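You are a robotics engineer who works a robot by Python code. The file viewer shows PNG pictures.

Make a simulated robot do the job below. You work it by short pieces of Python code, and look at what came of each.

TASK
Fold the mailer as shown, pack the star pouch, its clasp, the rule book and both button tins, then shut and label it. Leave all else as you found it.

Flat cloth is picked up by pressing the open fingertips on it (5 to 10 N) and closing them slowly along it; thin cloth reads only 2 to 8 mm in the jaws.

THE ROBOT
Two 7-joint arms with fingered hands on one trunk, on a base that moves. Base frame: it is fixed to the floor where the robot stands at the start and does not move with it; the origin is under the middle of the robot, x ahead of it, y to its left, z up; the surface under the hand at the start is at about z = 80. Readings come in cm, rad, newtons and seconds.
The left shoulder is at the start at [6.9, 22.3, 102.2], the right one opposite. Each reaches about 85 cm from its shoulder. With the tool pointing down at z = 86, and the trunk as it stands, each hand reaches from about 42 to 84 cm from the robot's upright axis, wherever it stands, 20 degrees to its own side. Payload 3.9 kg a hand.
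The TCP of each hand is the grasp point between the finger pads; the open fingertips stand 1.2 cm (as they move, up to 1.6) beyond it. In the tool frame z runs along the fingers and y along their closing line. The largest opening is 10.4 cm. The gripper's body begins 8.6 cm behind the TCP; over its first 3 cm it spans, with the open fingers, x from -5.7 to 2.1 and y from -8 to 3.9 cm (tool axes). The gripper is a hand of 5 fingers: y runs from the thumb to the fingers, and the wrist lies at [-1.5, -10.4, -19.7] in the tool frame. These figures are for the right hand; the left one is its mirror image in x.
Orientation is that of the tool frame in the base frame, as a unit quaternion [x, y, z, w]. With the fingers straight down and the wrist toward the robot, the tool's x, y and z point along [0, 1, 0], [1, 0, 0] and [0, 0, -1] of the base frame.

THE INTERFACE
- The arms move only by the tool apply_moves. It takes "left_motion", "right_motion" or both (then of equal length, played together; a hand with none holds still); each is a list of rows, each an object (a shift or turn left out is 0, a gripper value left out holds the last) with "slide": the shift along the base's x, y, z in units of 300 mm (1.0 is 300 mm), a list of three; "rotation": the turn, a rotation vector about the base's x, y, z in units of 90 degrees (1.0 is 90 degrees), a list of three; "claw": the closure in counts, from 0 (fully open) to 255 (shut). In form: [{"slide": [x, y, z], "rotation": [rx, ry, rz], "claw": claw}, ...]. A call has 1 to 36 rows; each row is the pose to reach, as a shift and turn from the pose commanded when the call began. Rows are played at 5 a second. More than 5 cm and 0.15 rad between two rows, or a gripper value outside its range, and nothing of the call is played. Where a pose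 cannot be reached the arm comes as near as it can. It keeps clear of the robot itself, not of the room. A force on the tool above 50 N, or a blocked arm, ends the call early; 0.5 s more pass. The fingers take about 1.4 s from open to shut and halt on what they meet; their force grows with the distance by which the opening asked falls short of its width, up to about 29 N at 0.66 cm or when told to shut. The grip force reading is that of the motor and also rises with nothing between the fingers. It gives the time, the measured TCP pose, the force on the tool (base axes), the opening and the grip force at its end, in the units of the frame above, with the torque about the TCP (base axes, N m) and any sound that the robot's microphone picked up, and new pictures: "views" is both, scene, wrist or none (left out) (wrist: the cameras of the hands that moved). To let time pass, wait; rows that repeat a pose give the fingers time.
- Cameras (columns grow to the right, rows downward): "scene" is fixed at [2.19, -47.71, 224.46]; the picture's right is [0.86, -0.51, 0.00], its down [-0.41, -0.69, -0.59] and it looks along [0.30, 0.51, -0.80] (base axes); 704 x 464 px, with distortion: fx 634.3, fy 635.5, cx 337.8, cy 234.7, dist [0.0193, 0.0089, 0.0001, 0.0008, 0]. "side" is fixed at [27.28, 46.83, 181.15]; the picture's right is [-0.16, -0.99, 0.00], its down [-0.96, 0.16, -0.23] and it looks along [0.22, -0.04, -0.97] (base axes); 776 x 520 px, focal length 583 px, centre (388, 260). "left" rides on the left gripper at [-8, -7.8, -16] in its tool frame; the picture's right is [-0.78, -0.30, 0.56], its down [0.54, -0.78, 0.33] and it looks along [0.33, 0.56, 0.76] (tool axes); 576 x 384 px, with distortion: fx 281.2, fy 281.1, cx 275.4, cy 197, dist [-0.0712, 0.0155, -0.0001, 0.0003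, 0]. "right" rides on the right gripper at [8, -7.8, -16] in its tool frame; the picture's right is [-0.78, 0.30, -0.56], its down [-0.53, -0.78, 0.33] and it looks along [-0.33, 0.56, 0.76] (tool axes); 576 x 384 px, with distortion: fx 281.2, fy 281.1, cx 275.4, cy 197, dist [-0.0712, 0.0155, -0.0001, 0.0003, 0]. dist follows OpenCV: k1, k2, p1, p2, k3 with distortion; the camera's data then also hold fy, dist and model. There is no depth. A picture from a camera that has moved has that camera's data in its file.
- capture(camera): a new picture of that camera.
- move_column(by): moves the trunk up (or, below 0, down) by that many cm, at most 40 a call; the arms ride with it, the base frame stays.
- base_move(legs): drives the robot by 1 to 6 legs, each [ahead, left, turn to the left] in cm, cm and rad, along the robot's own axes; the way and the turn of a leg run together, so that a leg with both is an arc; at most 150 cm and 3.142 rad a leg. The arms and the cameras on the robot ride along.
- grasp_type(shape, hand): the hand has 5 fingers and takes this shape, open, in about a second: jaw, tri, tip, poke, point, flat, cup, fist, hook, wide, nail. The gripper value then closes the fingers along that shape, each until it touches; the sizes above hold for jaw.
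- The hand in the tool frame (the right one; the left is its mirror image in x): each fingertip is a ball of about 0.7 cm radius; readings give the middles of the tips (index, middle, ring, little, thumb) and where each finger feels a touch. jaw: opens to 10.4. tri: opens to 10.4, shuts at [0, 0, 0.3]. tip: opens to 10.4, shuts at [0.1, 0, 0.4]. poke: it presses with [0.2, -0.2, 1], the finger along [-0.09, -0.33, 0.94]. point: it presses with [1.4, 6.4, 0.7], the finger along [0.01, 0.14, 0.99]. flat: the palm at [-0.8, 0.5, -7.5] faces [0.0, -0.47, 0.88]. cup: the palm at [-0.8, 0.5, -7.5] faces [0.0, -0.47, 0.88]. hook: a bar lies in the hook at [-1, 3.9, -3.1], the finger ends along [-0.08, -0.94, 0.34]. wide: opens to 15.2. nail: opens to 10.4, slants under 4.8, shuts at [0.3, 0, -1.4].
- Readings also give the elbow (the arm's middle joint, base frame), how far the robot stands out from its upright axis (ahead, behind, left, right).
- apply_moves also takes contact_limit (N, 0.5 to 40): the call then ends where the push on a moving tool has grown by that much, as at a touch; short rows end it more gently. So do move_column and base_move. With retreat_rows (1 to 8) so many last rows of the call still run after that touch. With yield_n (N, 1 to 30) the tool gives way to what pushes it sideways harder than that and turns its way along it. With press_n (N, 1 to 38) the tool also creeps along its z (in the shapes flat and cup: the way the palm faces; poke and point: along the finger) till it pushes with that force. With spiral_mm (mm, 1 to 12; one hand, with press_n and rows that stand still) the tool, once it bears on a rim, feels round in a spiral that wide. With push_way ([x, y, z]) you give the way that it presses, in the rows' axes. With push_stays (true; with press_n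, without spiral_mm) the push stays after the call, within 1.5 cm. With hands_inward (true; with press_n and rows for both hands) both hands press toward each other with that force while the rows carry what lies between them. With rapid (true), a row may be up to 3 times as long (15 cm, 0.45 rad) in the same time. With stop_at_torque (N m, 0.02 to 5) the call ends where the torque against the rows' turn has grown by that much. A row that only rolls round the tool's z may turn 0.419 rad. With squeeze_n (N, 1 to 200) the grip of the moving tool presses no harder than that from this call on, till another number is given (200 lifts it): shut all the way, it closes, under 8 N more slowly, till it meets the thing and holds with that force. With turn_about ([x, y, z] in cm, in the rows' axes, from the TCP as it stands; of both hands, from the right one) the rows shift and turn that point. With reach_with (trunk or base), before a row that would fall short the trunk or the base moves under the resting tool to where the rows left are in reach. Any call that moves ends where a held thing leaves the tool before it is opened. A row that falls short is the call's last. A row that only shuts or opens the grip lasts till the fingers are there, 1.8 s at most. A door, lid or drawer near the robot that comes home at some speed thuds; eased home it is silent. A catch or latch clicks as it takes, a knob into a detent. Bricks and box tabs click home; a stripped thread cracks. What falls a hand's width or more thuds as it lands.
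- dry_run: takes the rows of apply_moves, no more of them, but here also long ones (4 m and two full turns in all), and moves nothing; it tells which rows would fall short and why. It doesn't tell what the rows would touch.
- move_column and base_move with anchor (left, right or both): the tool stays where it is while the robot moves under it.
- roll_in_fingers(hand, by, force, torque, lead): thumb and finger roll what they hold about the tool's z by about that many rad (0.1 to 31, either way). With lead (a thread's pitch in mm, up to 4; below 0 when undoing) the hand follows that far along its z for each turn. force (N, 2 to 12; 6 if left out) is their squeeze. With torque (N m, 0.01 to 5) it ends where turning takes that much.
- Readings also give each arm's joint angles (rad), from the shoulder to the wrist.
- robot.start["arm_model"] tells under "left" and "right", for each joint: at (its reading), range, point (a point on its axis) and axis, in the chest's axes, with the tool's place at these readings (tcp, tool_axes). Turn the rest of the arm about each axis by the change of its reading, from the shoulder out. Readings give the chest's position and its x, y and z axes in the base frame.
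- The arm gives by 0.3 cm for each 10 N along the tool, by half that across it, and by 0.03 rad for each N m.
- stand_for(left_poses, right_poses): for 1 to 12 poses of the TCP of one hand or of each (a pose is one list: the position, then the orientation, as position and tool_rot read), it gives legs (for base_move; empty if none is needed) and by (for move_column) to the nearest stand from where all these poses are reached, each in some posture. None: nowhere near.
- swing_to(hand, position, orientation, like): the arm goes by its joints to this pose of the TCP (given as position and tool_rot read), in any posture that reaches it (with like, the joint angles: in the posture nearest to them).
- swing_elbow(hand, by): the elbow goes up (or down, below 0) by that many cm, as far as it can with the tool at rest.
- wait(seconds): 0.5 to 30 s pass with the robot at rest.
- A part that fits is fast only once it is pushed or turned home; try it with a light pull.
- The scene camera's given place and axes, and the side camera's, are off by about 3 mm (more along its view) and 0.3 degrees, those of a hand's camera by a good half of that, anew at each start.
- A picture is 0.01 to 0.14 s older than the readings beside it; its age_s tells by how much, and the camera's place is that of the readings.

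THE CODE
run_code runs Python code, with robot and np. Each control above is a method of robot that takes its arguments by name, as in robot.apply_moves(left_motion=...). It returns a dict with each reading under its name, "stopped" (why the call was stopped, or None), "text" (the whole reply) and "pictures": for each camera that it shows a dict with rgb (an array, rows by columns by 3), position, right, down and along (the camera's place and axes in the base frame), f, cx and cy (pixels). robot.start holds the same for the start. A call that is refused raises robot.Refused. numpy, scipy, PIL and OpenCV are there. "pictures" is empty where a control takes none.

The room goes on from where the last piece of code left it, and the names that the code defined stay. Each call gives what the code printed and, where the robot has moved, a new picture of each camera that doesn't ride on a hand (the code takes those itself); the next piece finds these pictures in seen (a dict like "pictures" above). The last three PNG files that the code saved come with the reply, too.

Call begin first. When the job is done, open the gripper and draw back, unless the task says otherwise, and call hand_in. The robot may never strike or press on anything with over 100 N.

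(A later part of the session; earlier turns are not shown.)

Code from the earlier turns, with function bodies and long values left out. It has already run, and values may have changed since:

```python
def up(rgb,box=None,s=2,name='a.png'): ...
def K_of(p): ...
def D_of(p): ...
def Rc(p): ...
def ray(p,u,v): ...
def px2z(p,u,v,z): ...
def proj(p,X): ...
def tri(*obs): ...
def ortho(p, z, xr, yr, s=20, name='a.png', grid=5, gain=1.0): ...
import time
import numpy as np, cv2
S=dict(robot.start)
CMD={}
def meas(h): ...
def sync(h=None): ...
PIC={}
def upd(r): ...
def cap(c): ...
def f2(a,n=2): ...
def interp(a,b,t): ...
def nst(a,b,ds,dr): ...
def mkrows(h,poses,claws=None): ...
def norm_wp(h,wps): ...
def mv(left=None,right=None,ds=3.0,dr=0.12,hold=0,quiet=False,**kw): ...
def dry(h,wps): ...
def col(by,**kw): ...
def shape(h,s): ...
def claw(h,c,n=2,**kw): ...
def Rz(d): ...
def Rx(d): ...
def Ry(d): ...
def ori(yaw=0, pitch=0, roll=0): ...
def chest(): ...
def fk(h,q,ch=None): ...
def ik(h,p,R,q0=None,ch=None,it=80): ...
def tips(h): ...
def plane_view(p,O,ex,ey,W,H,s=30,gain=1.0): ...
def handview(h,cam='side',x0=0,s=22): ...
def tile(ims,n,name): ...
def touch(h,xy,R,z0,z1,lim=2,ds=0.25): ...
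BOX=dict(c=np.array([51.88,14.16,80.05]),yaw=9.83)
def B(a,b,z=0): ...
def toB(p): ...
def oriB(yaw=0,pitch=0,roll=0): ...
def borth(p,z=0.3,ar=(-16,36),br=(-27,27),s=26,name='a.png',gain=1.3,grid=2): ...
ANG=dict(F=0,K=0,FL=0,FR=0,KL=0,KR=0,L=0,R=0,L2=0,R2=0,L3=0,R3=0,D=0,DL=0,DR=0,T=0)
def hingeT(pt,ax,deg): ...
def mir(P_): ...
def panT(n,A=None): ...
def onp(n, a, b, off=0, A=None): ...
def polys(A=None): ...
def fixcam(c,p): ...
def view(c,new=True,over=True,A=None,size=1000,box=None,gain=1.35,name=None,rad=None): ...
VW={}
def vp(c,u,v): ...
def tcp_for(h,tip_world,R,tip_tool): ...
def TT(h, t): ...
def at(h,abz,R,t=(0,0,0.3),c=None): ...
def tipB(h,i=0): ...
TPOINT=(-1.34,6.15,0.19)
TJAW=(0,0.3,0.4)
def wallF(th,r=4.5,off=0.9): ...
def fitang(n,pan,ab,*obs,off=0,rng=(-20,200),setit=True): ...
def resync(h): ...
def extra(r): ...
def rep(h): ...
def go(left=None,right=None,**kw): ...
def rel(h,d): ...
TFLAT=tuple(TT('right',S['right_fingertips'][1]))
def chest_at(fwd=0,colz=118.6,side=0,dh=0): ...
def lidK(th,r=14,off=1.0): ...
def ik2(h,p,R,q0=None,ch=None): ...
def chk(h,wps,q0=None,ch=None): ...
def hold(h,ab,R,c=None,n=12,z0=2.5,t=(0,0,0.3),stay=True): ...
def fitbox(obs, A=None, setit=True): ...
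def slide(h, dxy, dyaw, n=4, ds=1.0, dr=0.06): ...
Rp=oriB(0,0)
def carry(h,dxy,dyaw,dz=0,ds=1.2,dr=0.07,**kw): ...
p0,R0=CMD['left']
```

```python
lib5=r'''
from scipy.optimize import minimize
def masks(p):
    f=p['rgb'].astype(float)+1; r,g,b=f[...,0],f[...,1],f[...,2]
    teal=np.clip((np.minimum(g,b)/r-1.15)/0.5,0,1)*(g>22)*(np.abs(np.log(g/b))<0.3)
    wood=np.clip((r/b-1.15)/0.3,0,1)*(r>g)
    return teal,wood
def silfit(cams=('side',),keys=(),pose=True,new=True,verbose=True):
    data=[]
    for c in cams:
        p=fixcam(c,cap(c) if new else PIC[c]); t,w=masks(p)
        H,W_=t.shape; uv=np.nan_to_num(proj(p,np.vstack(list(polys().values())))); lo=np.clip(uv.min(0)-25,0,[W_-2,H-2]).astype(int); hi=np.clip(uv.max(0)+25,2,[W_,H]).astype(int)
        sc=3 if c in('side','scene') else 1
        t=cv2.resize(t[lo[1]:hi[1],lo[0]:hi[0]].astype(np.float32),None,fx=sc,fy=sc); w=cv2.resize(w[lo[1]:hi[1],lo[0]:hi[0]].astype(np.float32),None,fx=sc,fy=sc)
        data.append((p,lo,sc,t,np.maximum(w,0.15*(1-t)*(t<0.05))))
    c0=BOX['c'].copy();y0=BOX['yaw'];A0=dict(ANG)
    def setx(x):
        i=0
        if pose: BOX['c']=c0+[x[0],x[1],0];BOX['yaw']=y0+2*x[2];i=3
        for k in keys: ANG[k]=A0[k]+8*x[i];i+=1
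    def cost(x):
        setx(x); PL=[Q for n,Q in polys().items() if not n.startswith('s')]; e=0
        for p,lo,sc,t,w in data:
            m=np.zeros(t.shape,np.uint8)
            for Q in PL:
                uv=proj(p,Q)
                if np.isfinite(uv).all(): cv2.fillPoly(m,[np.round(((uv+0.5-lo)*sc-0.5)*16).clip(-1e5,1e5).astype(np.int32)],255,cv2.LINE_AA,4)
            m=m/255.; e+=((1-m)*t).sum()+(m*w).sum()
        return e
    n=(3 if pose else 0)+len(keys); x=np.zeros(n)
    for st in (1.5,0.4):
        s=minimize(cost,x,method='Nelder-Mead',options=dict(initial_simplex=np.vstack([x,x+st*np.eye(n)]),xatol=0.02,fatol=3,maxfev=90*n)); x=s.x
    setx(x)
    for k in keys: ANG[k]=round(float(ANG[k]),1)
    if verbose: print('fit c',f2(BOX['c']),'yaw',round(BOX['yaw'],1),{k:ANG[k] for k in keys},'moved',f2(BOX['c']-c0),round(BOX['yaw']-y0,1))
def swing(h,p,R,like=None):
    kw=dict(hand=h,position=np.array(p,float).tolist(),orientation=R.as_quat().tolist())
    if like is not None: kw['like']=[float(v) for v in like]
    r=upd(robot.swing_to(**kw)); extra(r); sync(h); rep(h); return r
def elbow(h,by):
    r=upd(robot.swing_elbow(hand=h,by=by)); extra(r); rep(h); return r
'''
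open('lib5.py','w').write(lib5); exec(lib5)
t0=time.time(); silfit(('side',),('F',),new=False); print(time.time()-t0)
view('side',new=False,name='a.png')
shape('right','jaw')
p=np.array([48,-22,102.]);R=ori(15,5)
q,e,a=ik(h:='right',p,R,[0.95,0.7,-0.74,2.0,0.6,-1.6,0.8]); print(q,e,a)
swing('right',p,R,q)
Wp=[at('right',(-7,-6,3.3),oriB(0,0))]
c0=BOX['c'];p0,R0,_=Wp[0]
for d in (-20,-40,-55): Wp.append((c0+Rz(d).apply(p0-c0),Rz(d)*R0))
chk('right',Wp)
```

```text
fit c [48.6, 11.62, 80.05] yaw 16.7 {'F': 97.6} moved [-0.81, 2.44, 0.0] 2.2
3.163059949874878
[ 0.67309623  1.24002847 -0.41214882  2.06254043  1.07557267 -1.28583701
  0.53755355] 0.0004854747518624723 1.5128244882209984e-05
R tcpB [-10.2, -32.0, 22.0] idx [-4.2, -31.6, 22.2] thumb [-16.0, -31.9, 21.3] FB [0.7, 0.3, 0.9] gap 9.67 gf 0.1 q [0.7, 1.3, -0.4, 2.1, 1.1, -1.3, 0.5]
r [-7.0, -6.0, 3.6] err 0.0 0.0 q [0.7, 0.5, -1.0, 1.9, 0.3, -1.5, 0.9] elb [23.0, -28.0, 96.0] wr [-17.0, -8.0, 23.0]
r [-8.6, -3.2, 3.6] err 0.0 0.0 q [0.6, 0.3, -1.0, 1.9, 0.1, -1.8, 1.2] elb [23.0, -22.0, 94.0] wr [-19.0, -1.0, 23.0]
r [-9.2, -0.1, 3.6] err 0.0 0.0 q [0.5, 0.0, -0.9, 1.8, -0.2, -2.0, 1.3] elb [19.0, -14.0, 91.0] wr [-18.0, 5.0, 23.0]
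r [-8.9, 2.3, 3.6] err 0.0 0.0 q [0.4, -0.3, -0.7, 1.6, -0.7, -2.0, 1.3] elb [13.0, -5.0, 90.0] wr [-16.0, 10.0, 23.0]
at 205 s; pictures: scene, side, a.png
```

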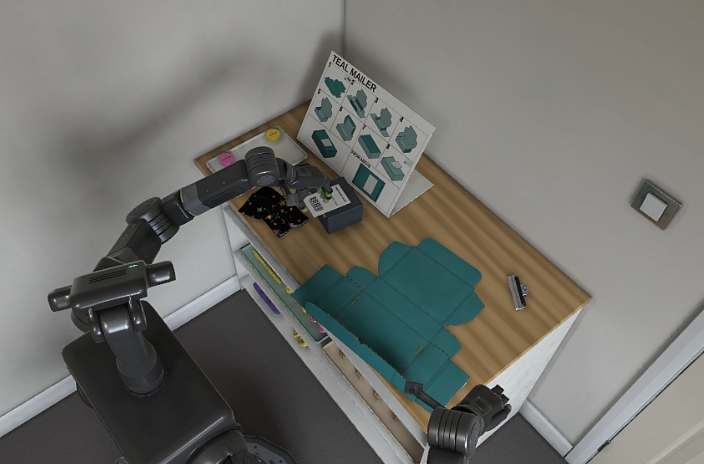

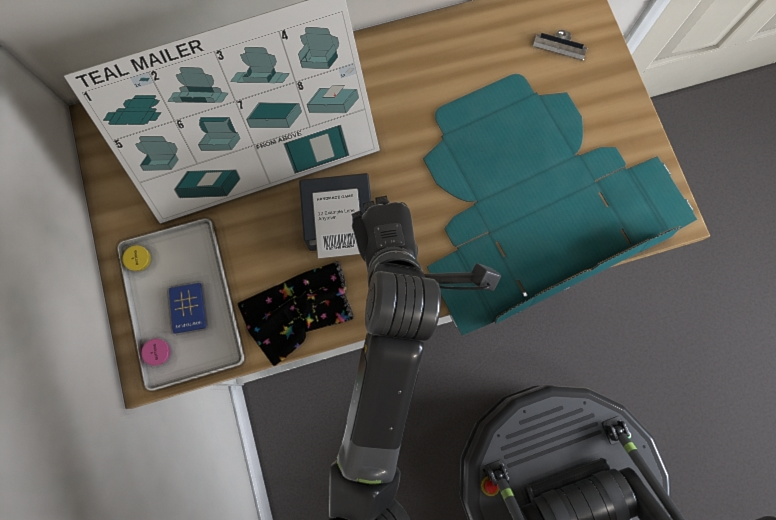

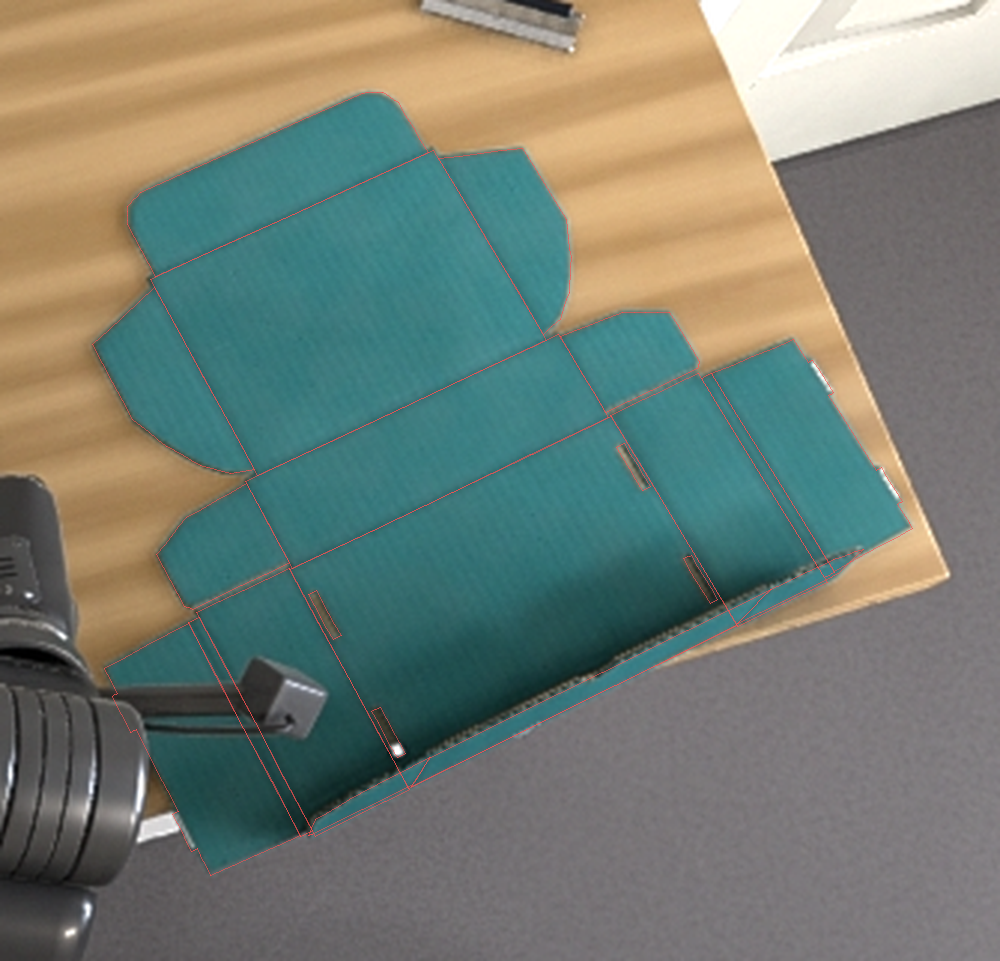

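```python
Rp=oriB(0,0)
go(right=[at('right',(-6.8,-5,11),Rp,c=150),at('right',(-6.9,-5,3.1),Rp,c=150)],ds=3)
mv(right=[(None,None,c) for c in (190,220,240,255,255)],squeeze_n=29)
carry('right',(-0.3,-1),-22,dz=0.2,hold=2)
silfit(('side',),('F',))
view('side',new=False,name='a.png')
```

```text
R tcpB [-6.9, -5.0, 3.4] idx [-4.1, -4.4, 3.0] thumb [-9.8, -5.0, 3.0] FB [0.1, -0.4, -0.1] gap 4.22 gf 0.1 q [0.7, 0.5, -1.0, 1.9, 0.3, -1.5, 0.9]
   > left_mean force: [0.2, 0.11, -0.1]
   > right_mean force: [-0.11, -0.05, 0.04]
   > right_touch: [[0.62, 0.42, 0.17], [-1.08, 0.29, 0.27], [-2.67, 0.42, -0.07], [-4.17, 0.5, -1.28], [0.18, 0.07, 0.02]]
R tcpB [-6.9, -5.0, 3.4] idx [-6.1, -4.3, 3.1] thumb [-7.3, -4.8, 3.3] FB [-0.5, 0.1, -0.3] gap 0.7 gf 29.5 q [0.7, 0.5, -1.0, 1.9, 0.3, -1.5, 0.9]
   > left_mean force: [0.02, -0.13, -0.12]
   > right_mean force: [-0.29, 0.37, -0.48]
   > right_touch: [[0.51, 0.39, 0.17], [-1.04, 0.27, 0.15], [-2.69, 0.34, -0.1], [-4.32, 0.36, -1.36], [-0.06, 0.12, -0.01]]
R tcpB [-8.9, -2.9, 3.7] idx [-7.9, -2.7, 3.3] thumb [-9.0, -2.7, 3.7] FB [-0.7, -0.1, 0.2] gap 0.76 gf 29.2 q [0.7, 0.3, -1.0, 1.9, 0.1, -1.8, 1.3]
fit c [48.87, 10.09, 80.05] yaw -8.8 {'F': 106.5} moved [0.56, -0.53, 0.0] -3.5
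at 215 s; pictures: scene, side, a.png
```

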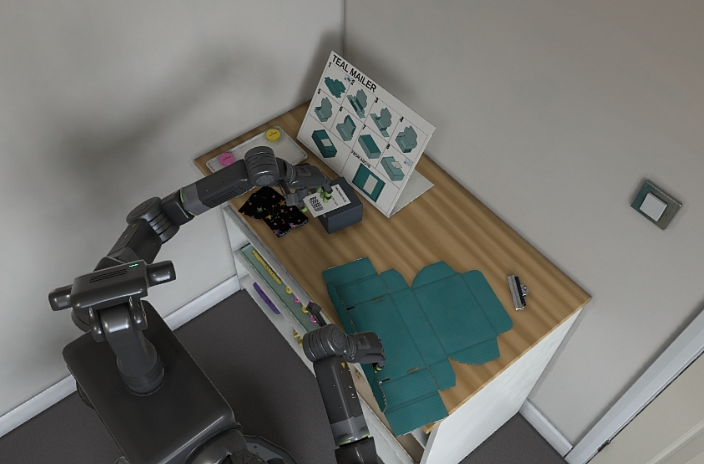

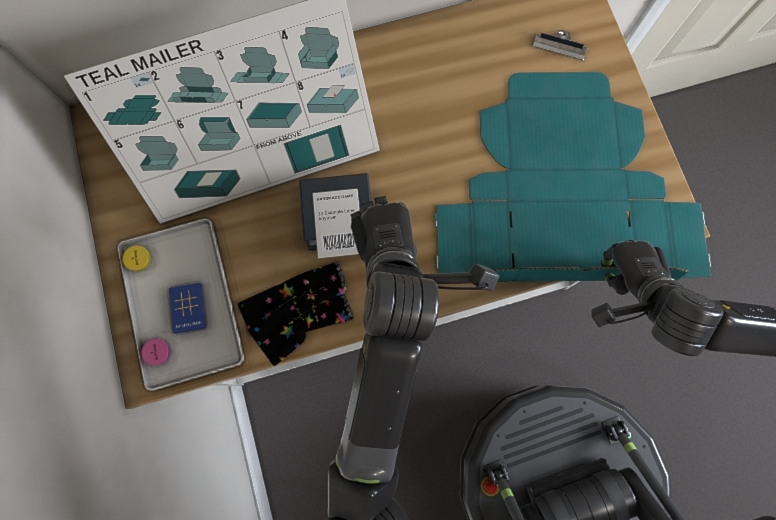

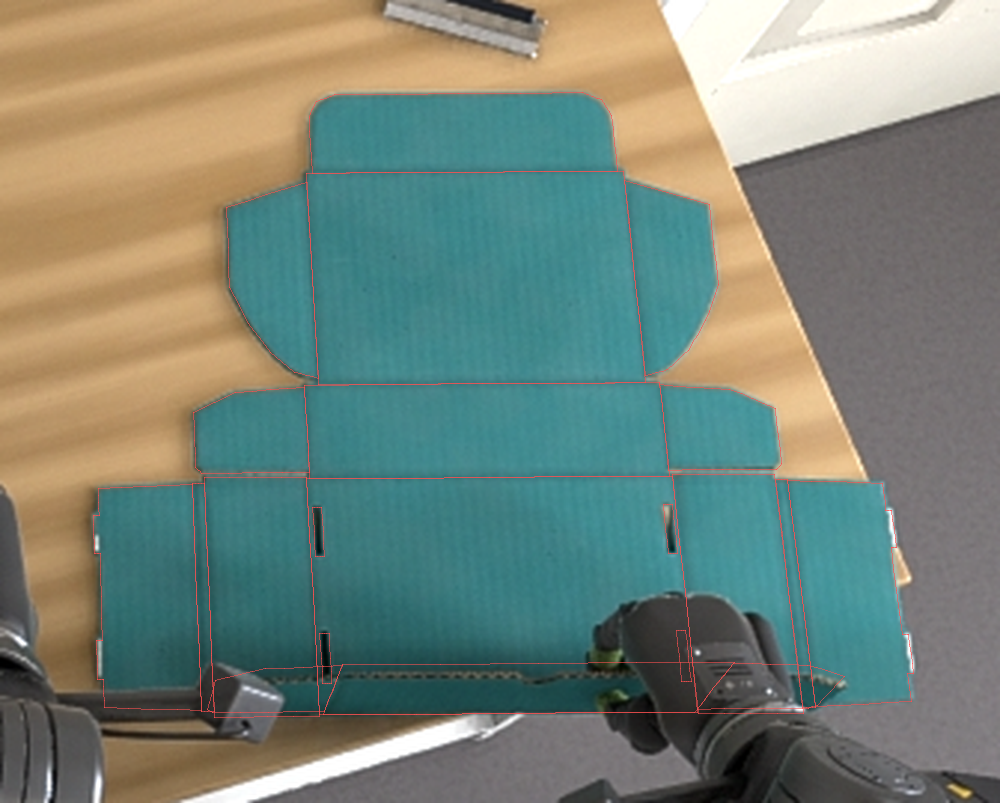

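```python
ANG['F']=98
elbow('right',8)
carry('right',(-0.5,-1.5),-24,hold=2)
silfit(('side',),())
view('side',new=False,name='a.png')
def edge_out(p):
    # distance beyond the table's right and front edges
    p=np.array(p)[:2]; d=np.array([np.cos(np.radians(7.25)),np.sin(np.radians(7.25))]); q=p-np.array([45.8,-14.6])
    return round(float(q@[d[1],-d[0]]),1),round(float(-q@d),1)
print([edge_out(B(a,-15.35)) for a in (20,23,25.5)], edge_out(B(0,0)))
```

```text
> right_touch: [[0.52, 0.44, 0.2], [-1.0, 0.28, 0.07], [-2.71, 0.26, -0.05], [-4.23, 0.32, -1.21], [0.02, 0.08, -0.01]]
R tcpB [-7.3, -5.0, 3.6] idx [-6.5, -4.4, 3.3] thumb [-7.5, -4.9, 3.6] FB [0.0, -0.1, -0.8] gap 0.73 gf 28.5 q [1.0, 0.4, -1.4, 1.9, 0.4, -1.7, 1.6]
   > left_mean force: [-0.05, -0.22, -0.15]
   > right_mean force: [-0.25, -0.09, -0.58]
   > right_touch: [[0.61, 0.37, 0.17], [-0.99, 0.36, 0.1], [-2.66, 0.25, -0.05], [-4.27, 0.39, -1.25], [0.16, 0.1, 0.02]]
R tcpB [-8.9, -3.3, 3.6] idx [-8.0, -3.0, 3.3] thumb [-9.3, -3.1, 3.5] FB [0.2, 0.4, -0.9] gap 0.74 gf 28.8 q [1.0, 0.3, -1.4, 1.8, 0.4, -2.0, 2.0]
fit c [48.33, 8.64, 80.05] yaw -32.2 {} moved [-0.04, 0.06, 0.0] 0.6
[(1.8, -11.1), (3.7, -13.4), (5.3, -15.4)] (-22.7, -5.4)
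at 218 s; pictures: scene, side, a.png
```

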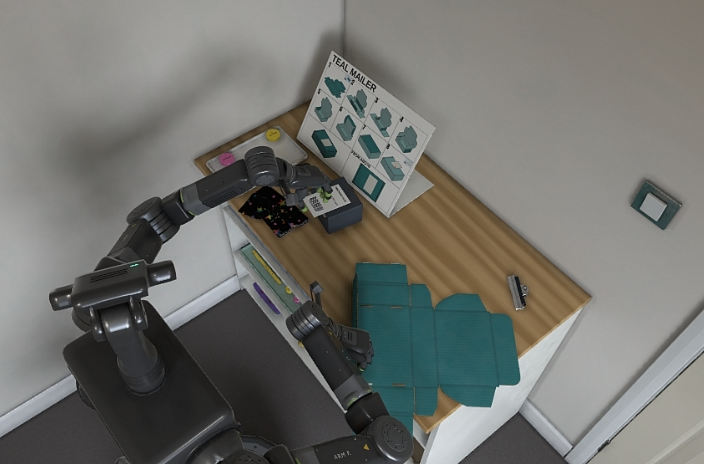

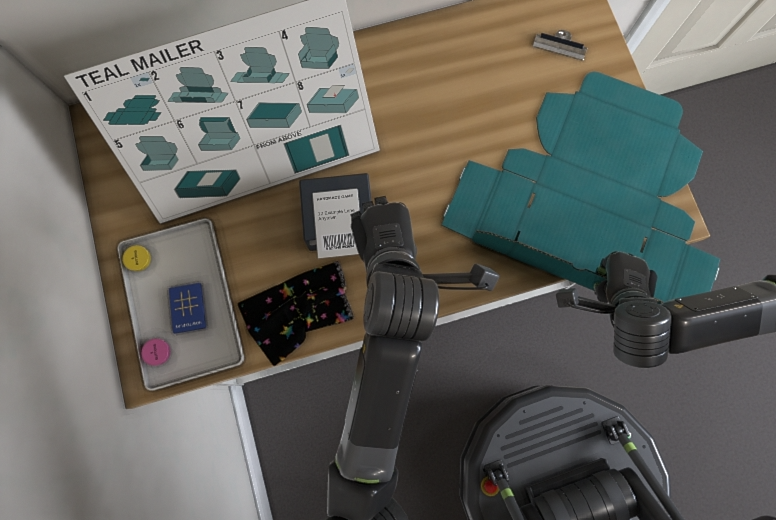

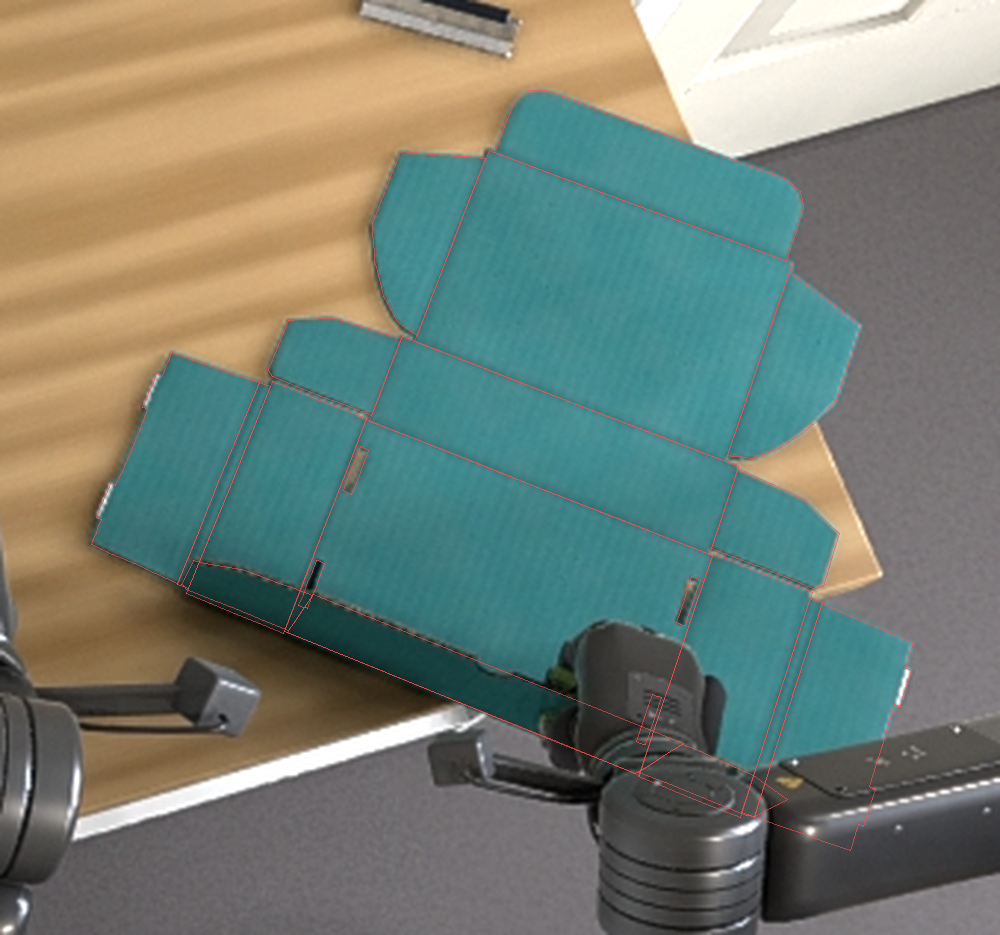

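```python
mv(right=[(None,None,c) for c in (230,200,170,150)],quiet=True)
go(right=[(CMD['right'][0]+[0,0,8],None),([50,-22,98],ori(15,10),0)],ds=3.5)
shape('right','point'); 
Rl=oriB(75,38)
Wl=[at('right',(22.5,-21,6),Rl,TPOINT),at('right',(22.5,-19.5,-2.5),Rl,TPOINT),at('right',(23.5,-13,-2.5),Rl,TPOINT)]
chk('right',Wl+[at('right',(lidK(t,16)[0],-13,lidK(t,16)[1]),Rl,TPOINT) for t in (45,90,115,135)])
Rh=oriB(0,18)
chk('left',[at('left',(-1.2,-1,1),Rh,TJAW)])
go(right=Wl[:2],ds=3)
go(left=[at('left',(-1,5,14),Rh,TJAW,255),at('left',(-1,-1,9),Rh,TJAW)],ds=4,squeeze_n=10)
silfit(('side',),())
hold('left',(-1.0,-1),Rh,n=16,t=TJAW)
print(S['right_fingertips'])
view('left',name='a.png');view('right',name='b.png')
```

```text
R tcpB [17.8, -25.2, 18.0] idx [21.1, -20.9, 18.5] thumb [13.7, -29.6, 16.8] FB [-0.5, -0.4, -0.6] gap 9.7 gf 0.0 q [1.6, 1.4, -1.7, 2.0, 1.0, -0.8, 0.8]
r [22.5, -26.1, 2.4] err 0.0 0.0 q [1.0, 1.3, -1.7, 1.4, 0.7, 0.6, 0.6] elb [17.0, -45.0, 112.0] wr [19.0, -46.0, 11.0]
r [22.5, -24.6, -6.1] err 0.0 0.0 q [0.9, 1.0, -1.8, 1.0, 0.8, 0.8, 0.5] elb [21.0, -41.0, 106.0] wr [19.0, -45.0, 3.0]
r [23.5, -18.1, -6.1] err 0.0 0.0 q [0.9, 0.9, -1.8, 0.9, 0.8, 0.7, 0.6] elb [24.0, -38.0, 105.0] wr [20.0, -38.0, 3.0]
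r [19.4, -18.1, 7.2] err 0.0 0.0 q [1.1, 1.2, -1.7, 1.6, 0.9, 0.3, 0.4] elb [19.0, -45.0, 112.0] wr [16.0, -38.0, 16.0]
r [8.4, -18.1, 12.6] err 0.0 0.0 q [0.8, 1.4, -1.3, 2.1, 2.2, 0.2, -1.0] elb [13.0, -47.0, 113.0] wr [5.0, -38.0, 22.0]
r [1.5, -18.1, 11.5] err 0.0 0.0 q [0.8, 1.4, -1.4, 2.3, 2.4, 0.4, -1.2] elb [14.0, -47.0, 113.0] wr [-2.0, -38.0, 21.0]
r [-3.2, -18.1, 8.6] err 0.0 0.0 q [0.7, 1.3, -1.5, 2.3, 2.3, 0.6, -1.3] elb [14.0, -46.0, 110.0] wr [-7.0, -38.0, 18.0]
l [-1.6, -1.0, 1.3] err 0.0 0.0 q [0.6, 0.3, -1.0, 1.7, 0.4, -0.8, 0.3] elb [11.0, 39.0, 93.0] wr [-18.0, 0.0, 17.0]
R tcpB [22.4, -24.7, -6.5] idx [22.3, -19.7, -3.1] thumb [21.0, -23.5, -2.4] FB [-0.2, 0.3, 0.0] gap 0.0 gf 0.2 q [0.7, 1.0, -1.5, 1.0, 0.6, 0.7, 0.6]
L tcpB [-1.6, -1.4, 9.2] idx [-1.0, -2.0, 8.9] thumb [-1.7, -1.4, 8.9] FB [0.0, 0.1, -0.7] gap 0.0 gf 9.9 q [0.7, 0.3, -0.9, 1.8, 0.5, -1.0, 0.3]
fit c [48.34, 8.63, 80.05] yaw -32.2 {} moved [0.01, -0.02, 0.0] -0.0
   > stopped in row 7 (left hand): the force on the tool changed by as much as was asked; the commanded pose now lies on the row's line, as far along as the tool got
   > left_mean force: [-3.71, 2.65, 11.38]
   > left_still pressing with: 16
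   > left_touch: [-, -, -, -, [-0.13, -0.26, 0.77]]
   > right_mean force: [0.02, -0.14, 0.06]
L tcpB [-1.4, -0.9, 1.5] idx [-0.8, -1.5, 1.1] thumb [-1.5, -0.7, 1.3] FB [-5.5, 0.5, 13.3] gap 0.0 gf 10.0 q [0.6, 0.3, -0.9, 1.6, 0.4, -0.8, 0.3]
[[1.39, 5.85, 0.31], [-1.04, -0.78, -5.72], [-2.53, -1.01, -6.33], [-3.78, -1.0, -6.63], [1.64, 3.08, -2.72]]
at 235 s; pictures: scene, side, a.png, b.png
```

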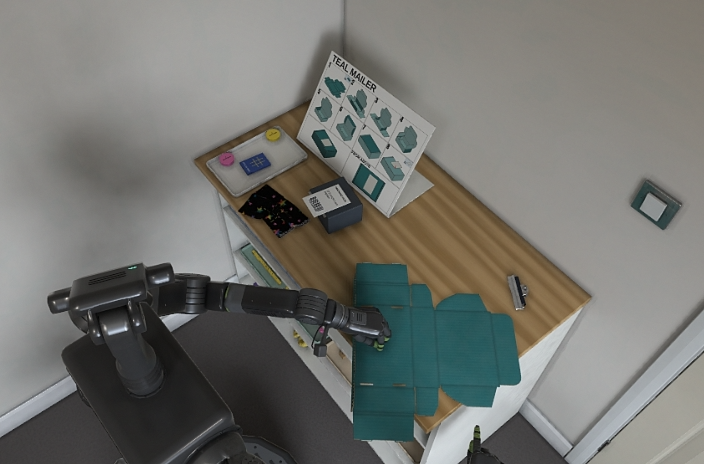

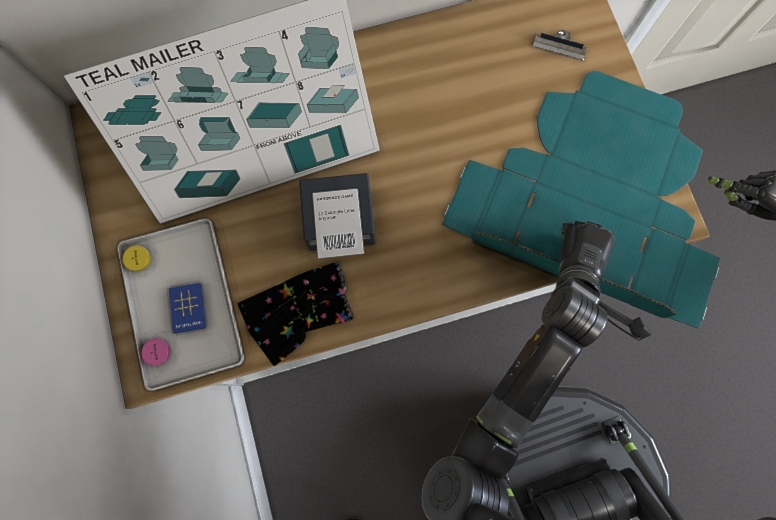

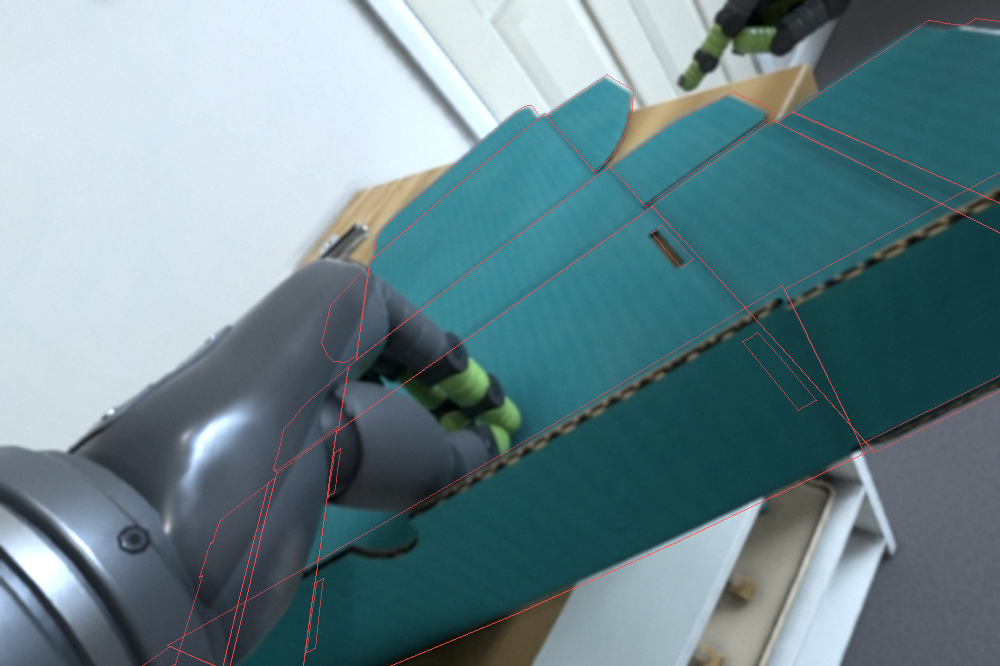

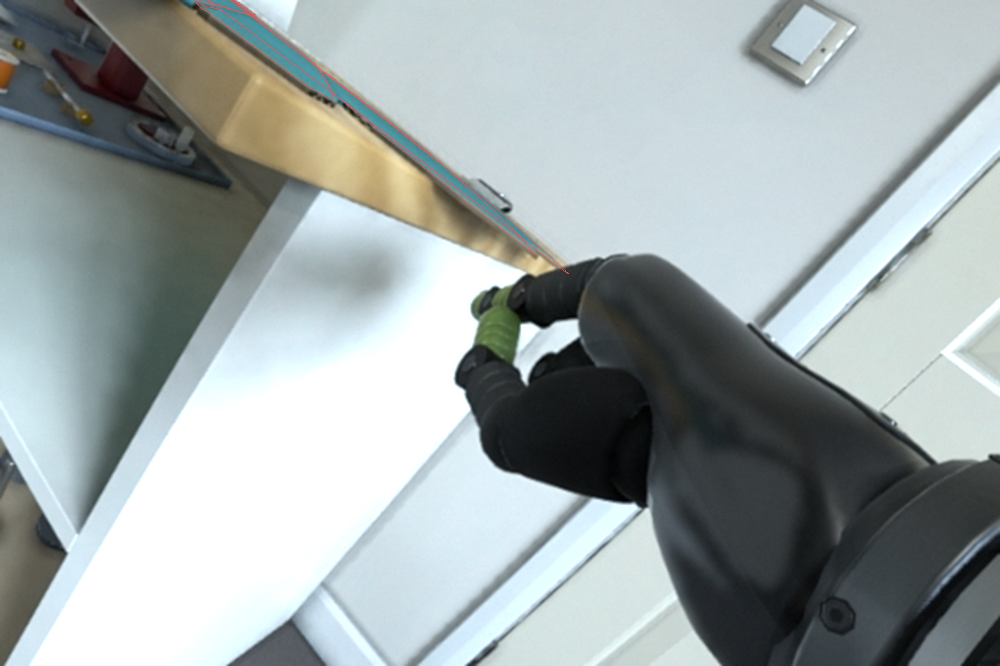

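```python
TPOINT=(-1.39,5.85,0.31)
go(right=[at('right',(23.5,-12.8,-2.6),Rl,TPOINT)],ds=1.5)
def armK(ths,r=15.8,b=-12.4,R=None): return [at('right',(lidK(t,r)[0],b,lidK(t,r)[1]),R or Rl,TPOINT) for t in ths]
mv(right=armK([0,10,20,30]),ds=1.0,hold=2)
view('left',name='a.png',A=dict(ANG,K=30))
mv(right=armK([40,50,60]),ds=1.0,hold=2)
view('left',name='b.png',A=dict(ANG,K=60)); view('side',name='c.png',A=dict(ANG,K=60))
```

```text
> left_still pressing with: 16
   > left_touch: [-, -, -, -, [-0.13, -0.29, 0.77]]
R tcpB [23.5, -17.8, -6.1] idx [23.4, -12.9, -2.7] thumb [22.2, -16.7, -2.1] FB [-0.6, 0.7, 0.1] gap 0.0 gf 0.0 q [0.8, 0.9, -1.5, 0.9, 0.6, 0.6, 0.7]
   > left_mean force: [-1.85, 2.59, 16.08]
   > left_still pressing with: 16
   > left_touch: [-, -, -, -, [-0.08, -0.11, 0.72]]
   > right_mean force: [0.31, -1.22, -1.75]
   > right_touch: [[1.76, 5.99, -3.22], -, -, -, -]
R tcpB [21.7, -17.4, 3.7] idx [21.6, -12.2, 7.5] thumb [20.3, -16.3, 7.8] FB [0.1, -1.1, -2.0] gap 0.0 gf 0.1 q [0.9, 1.1, -1.4, 1.4, 0.6, 0.4, 0.7]
   > left_mean force: [-1.49, 2.93, 14.79]
   > left_still pressing with: 16
   > left_touch: [-, -, -, -, [-0.2, -0.09, 0.62]]
   > right_mean force: [0.1, -1.87, -1.14]
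   > right_touch: [[2.02, 6.35, -1.75], -, -, -, -]
R tcpB [16.2, -17.4, 9.8] idx [16.1, -12.4, 13.6] thumb [14.8, -16.3, 13.9] FB [1.5, -2.5, -1.3] gap 0.0 gf 0.0 q [0.8, 1.3, -1.2, 1.7, 0.7, 0.1, 0.5]
at 243 s; pictures: scene, side, a.png, b.png, c.png
```

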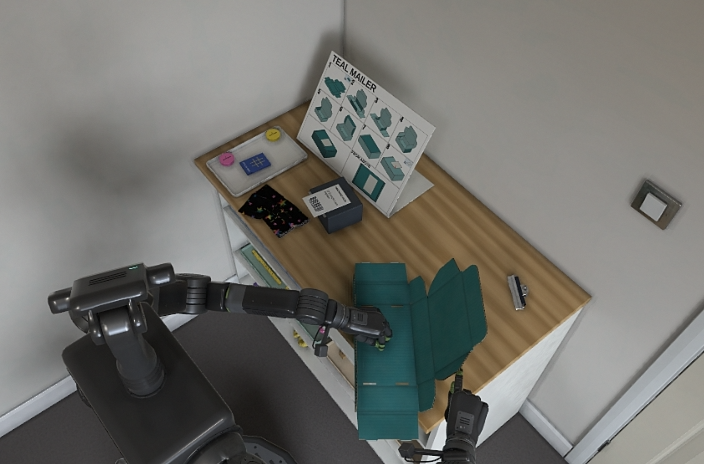

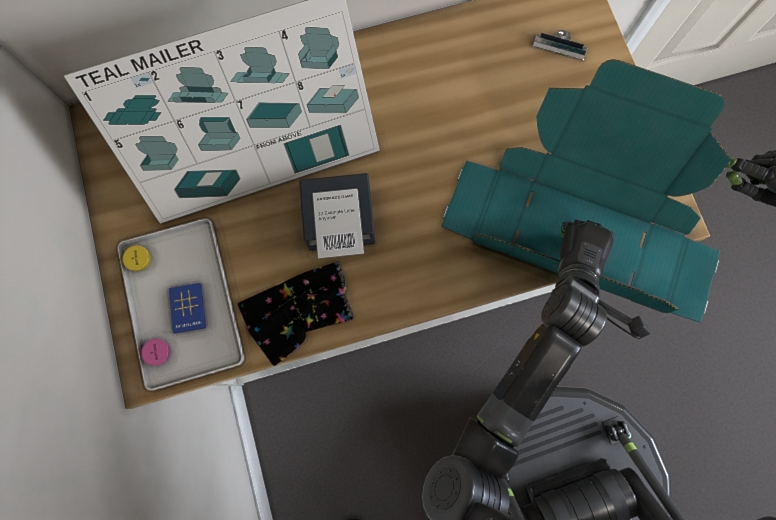

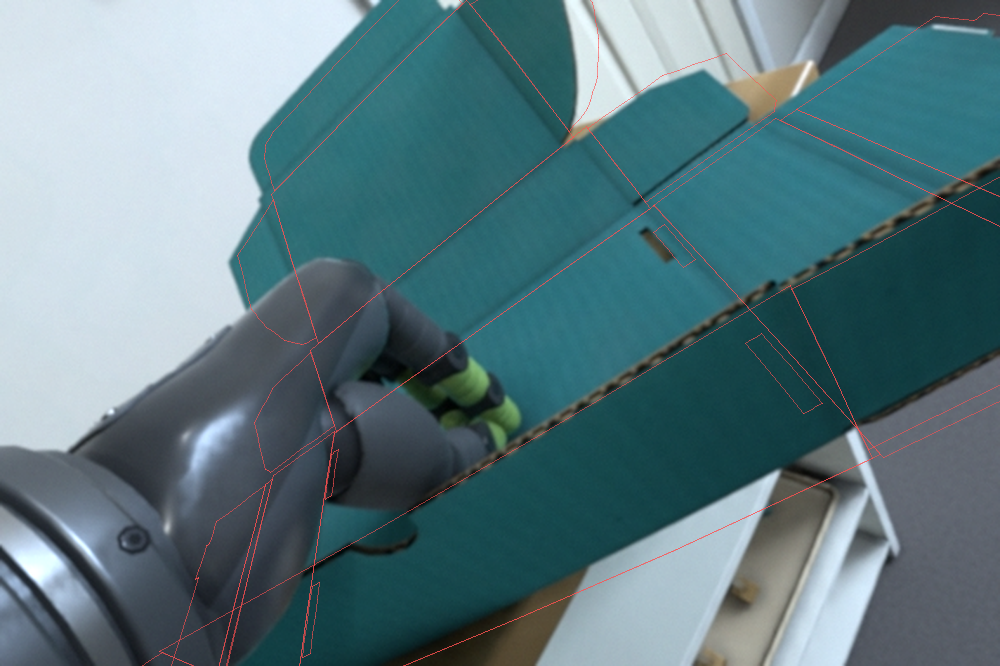

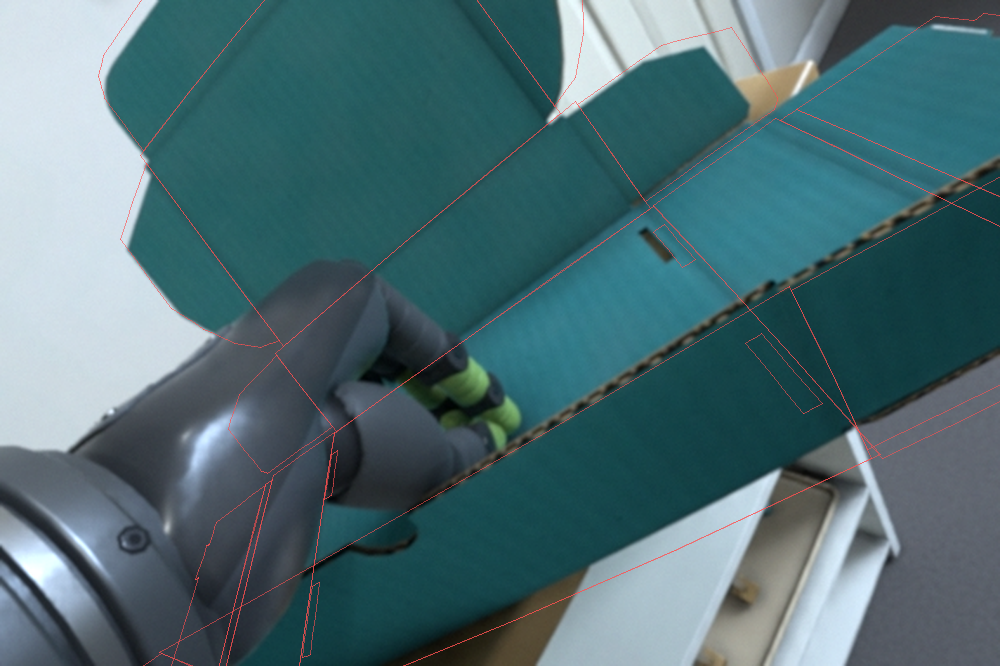

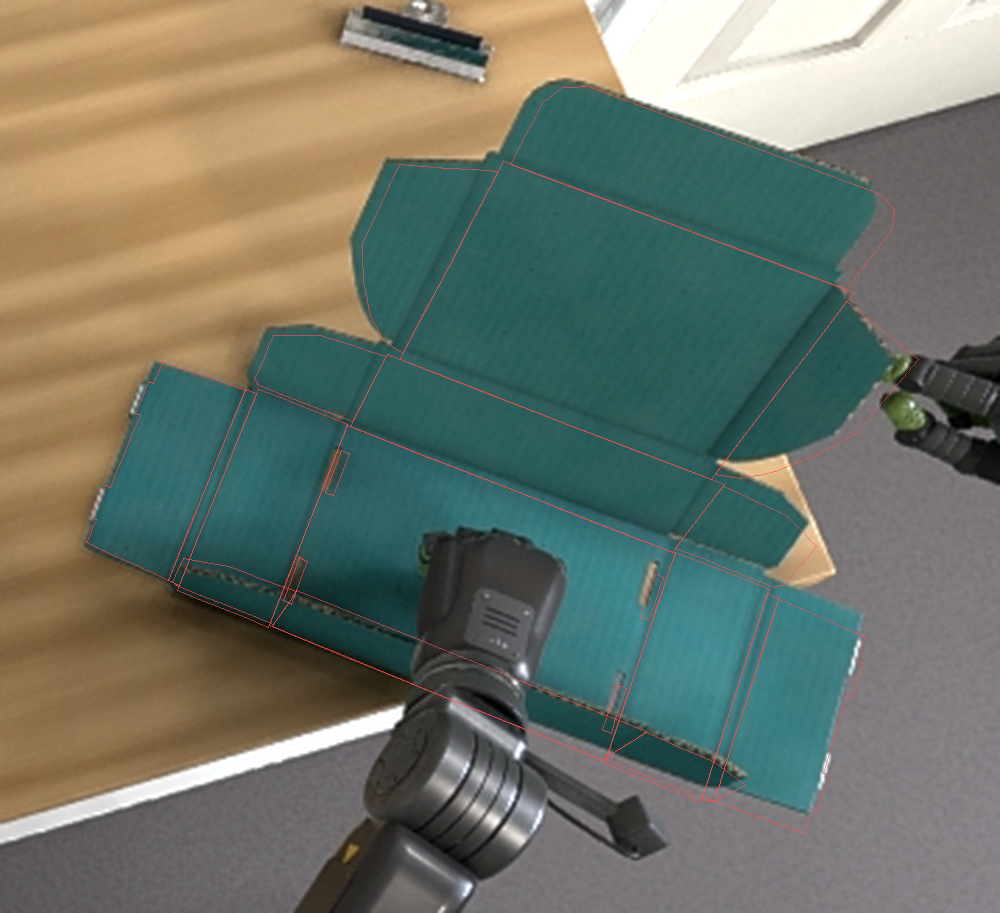

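```python
ANG.update(K=55,D=10,DR=25,F=97)
silfit(('side',),('K','D'),new=False)
Rl2=oriB(92,30)
chk('right',armK([70,100,120,135],b=-9.3,R=Rl2,r=15))
mv(right=armK([66],b=-11.3,R=oriB(84,34),r=15.5)+armK([74,85,95,105],b=-9.3,R=Rl2,r=15),ds=1.0,dr=0.06,hold=2)
ANG.update(K=98,D=12,DR=15)
silfit(('side',),('K','D'))
view('left',name='a.png'); view('side',new=False,name='b.png'); view('right',name='c.png')
```

```text
fit c [48.87, 8.57, 80.05] yaw -30.4 {'K': 53.5, 'D': 9.6} moved [0.54, -0.06, 0.0] 1.9
r [15.0, -14.5, 11.3] err 0.0 0.0 q [1.6, 1.1, -2.1, 1.5, 0.2, 0.5, 1.2] elb [24.0, -42.0, 118.0] wr [17.0, -33.0, 23.0]
r [7.3, -14.5, 12.5] err 0.0 0.0 q [1.7, 1.2, -2.1, 1.8, 0.1, 0.2, 1.2] elb [21.0, -44.0, 118.0] wr [9.0, -33.0, 24.0]
r [2.3, -14.5, 11.0] err 0.0 0.0 q [1.5, 1.2, -1.9, 2.0, 0.2, 0.1, 1.1] elb [20.0, -44.0, 116.0] wr [4.0, -33.0, 23.0]
r [-1.0, -14.5, 8.9] err 0.0 0.0 q [1.2, 1.2, -1.7, 2.1, 0.2, -0.0, 1.0] elb [19.0, -45.0, 113.0] wr [1.0, -33.0, 21.0]
   > left_mean force: [-2.19, 2.82, 15.06]
   > left_still pressing with: 16
   > left_touch: [-, -, -, -, [-0.01, 0.0, 0.69]]
   > right_mean force: [0.47, -0.62, 0.07]
   > right_touch: [[1.93, 6.2, 0.3], -, -, -, -]
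R tcpB [6.0, -14.4, 12.1] idx [4.4, -9.1, 15.2] thumb [4.3, -13.2, 16.0] FB [1.1, -0.3, 0.5] gap 0.0 gf 0.0 q [1.6, 1.2, -2.1, 1.9, 0.2, 0.2, 1.2]
fit c [48.85, 8.54, 80.05] yaw -30.4 {'K': 98.0, 'D': 10.4} moved [-0.03, -0.03, 0.0] -0.0
at 247 s; pictures: scene, side, a.png, b.png, c.png
```

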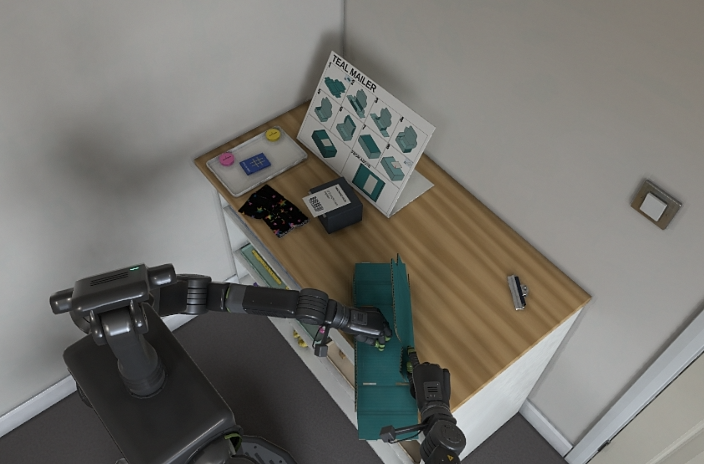

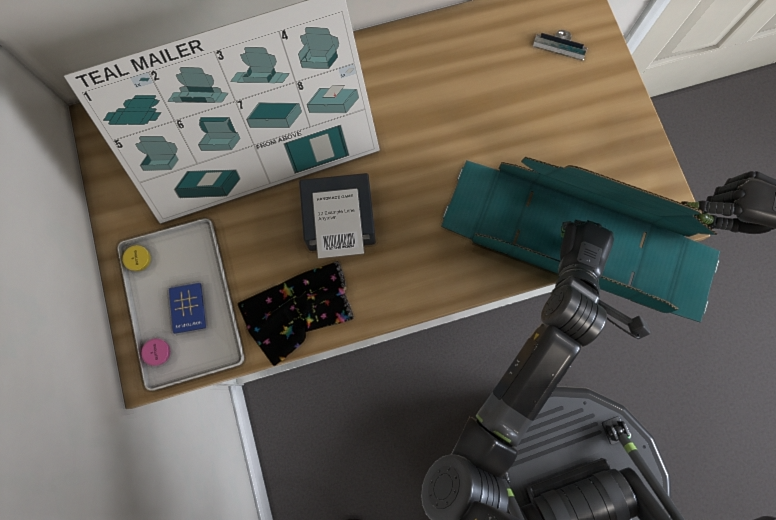

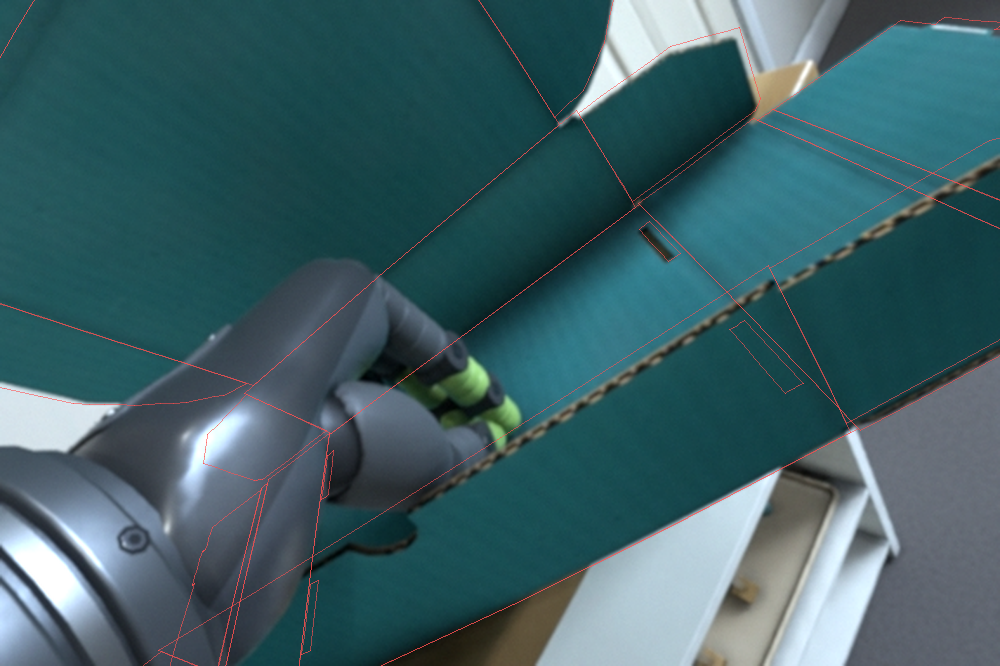

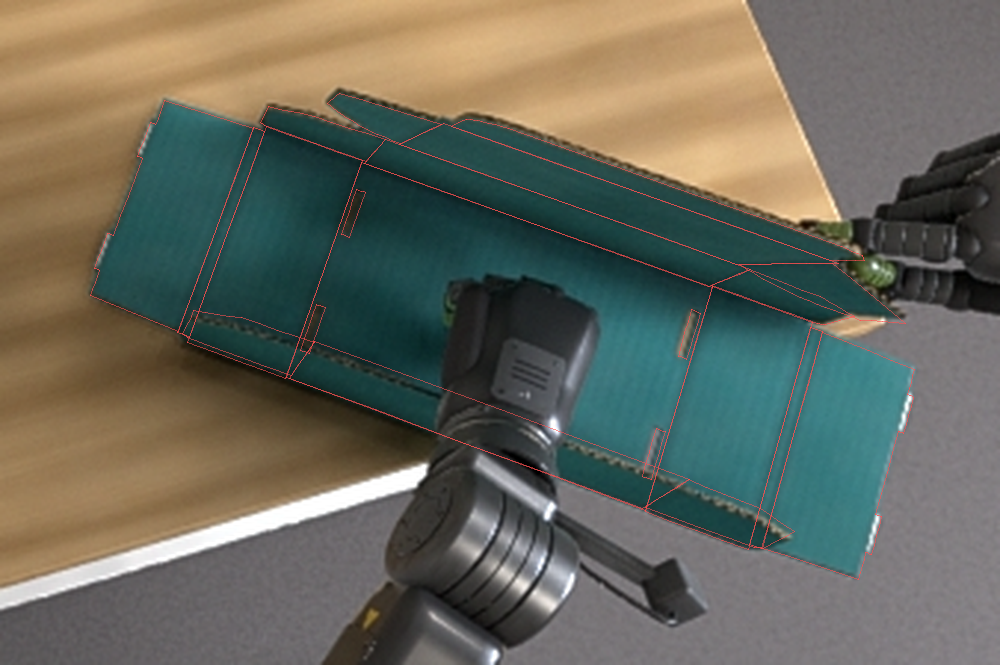

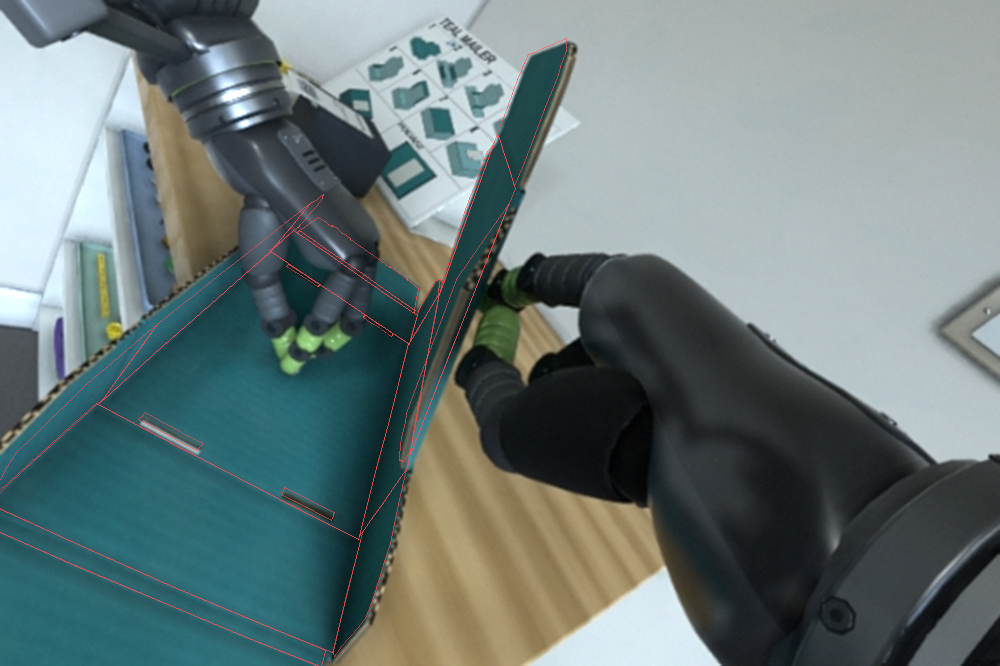

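```python
Rl3=oriB(92,18)
mv(right=armK([112],b=-8.5,R=oriB(92,24),r=13)+armK([120,128,134],b=-8.0,R=Rl3,r=11),ds=1.0,dr=0.06,hold=3)
ANG.update(K=130,D=3,DR=10)
silfit(('side',),('K','D'))
view('right',name='a.png'); view('side',new=False,name='b.png')
```

```text
> left_mean force: [-4.57, 4.43, 14.18]
   > left_still pressing with: 16
   > left_touch: [-, [0.96, 3.99, -8.15], -, -, [-0.11, 0.11, 0.63]]
   > right_mean force: [4.73, -4.67, 6.89]
   > right_touch: [[1.55, 6.83, 0.36], -, -, -, -]
R tcpB [2.3, -13.6, 7.4] idx [1.1, -7.5, 9.6] thumb [0.7, -11.6, 11.0] FB [6.6, -0.4, 6.6] gap 9.6 gf 0.1 q [1.7, 1.1, -2.3, 2.0, 0.1, -0.0, 1.3]
fit c [48.85, 8.55, 80.05] yaw -30.5 {'K': 130.1, 'D': 10.7} moved [0.0, 0.01, 0.0] -0.1
at 249 s; pictures: scene, side, a.png, b.png
```

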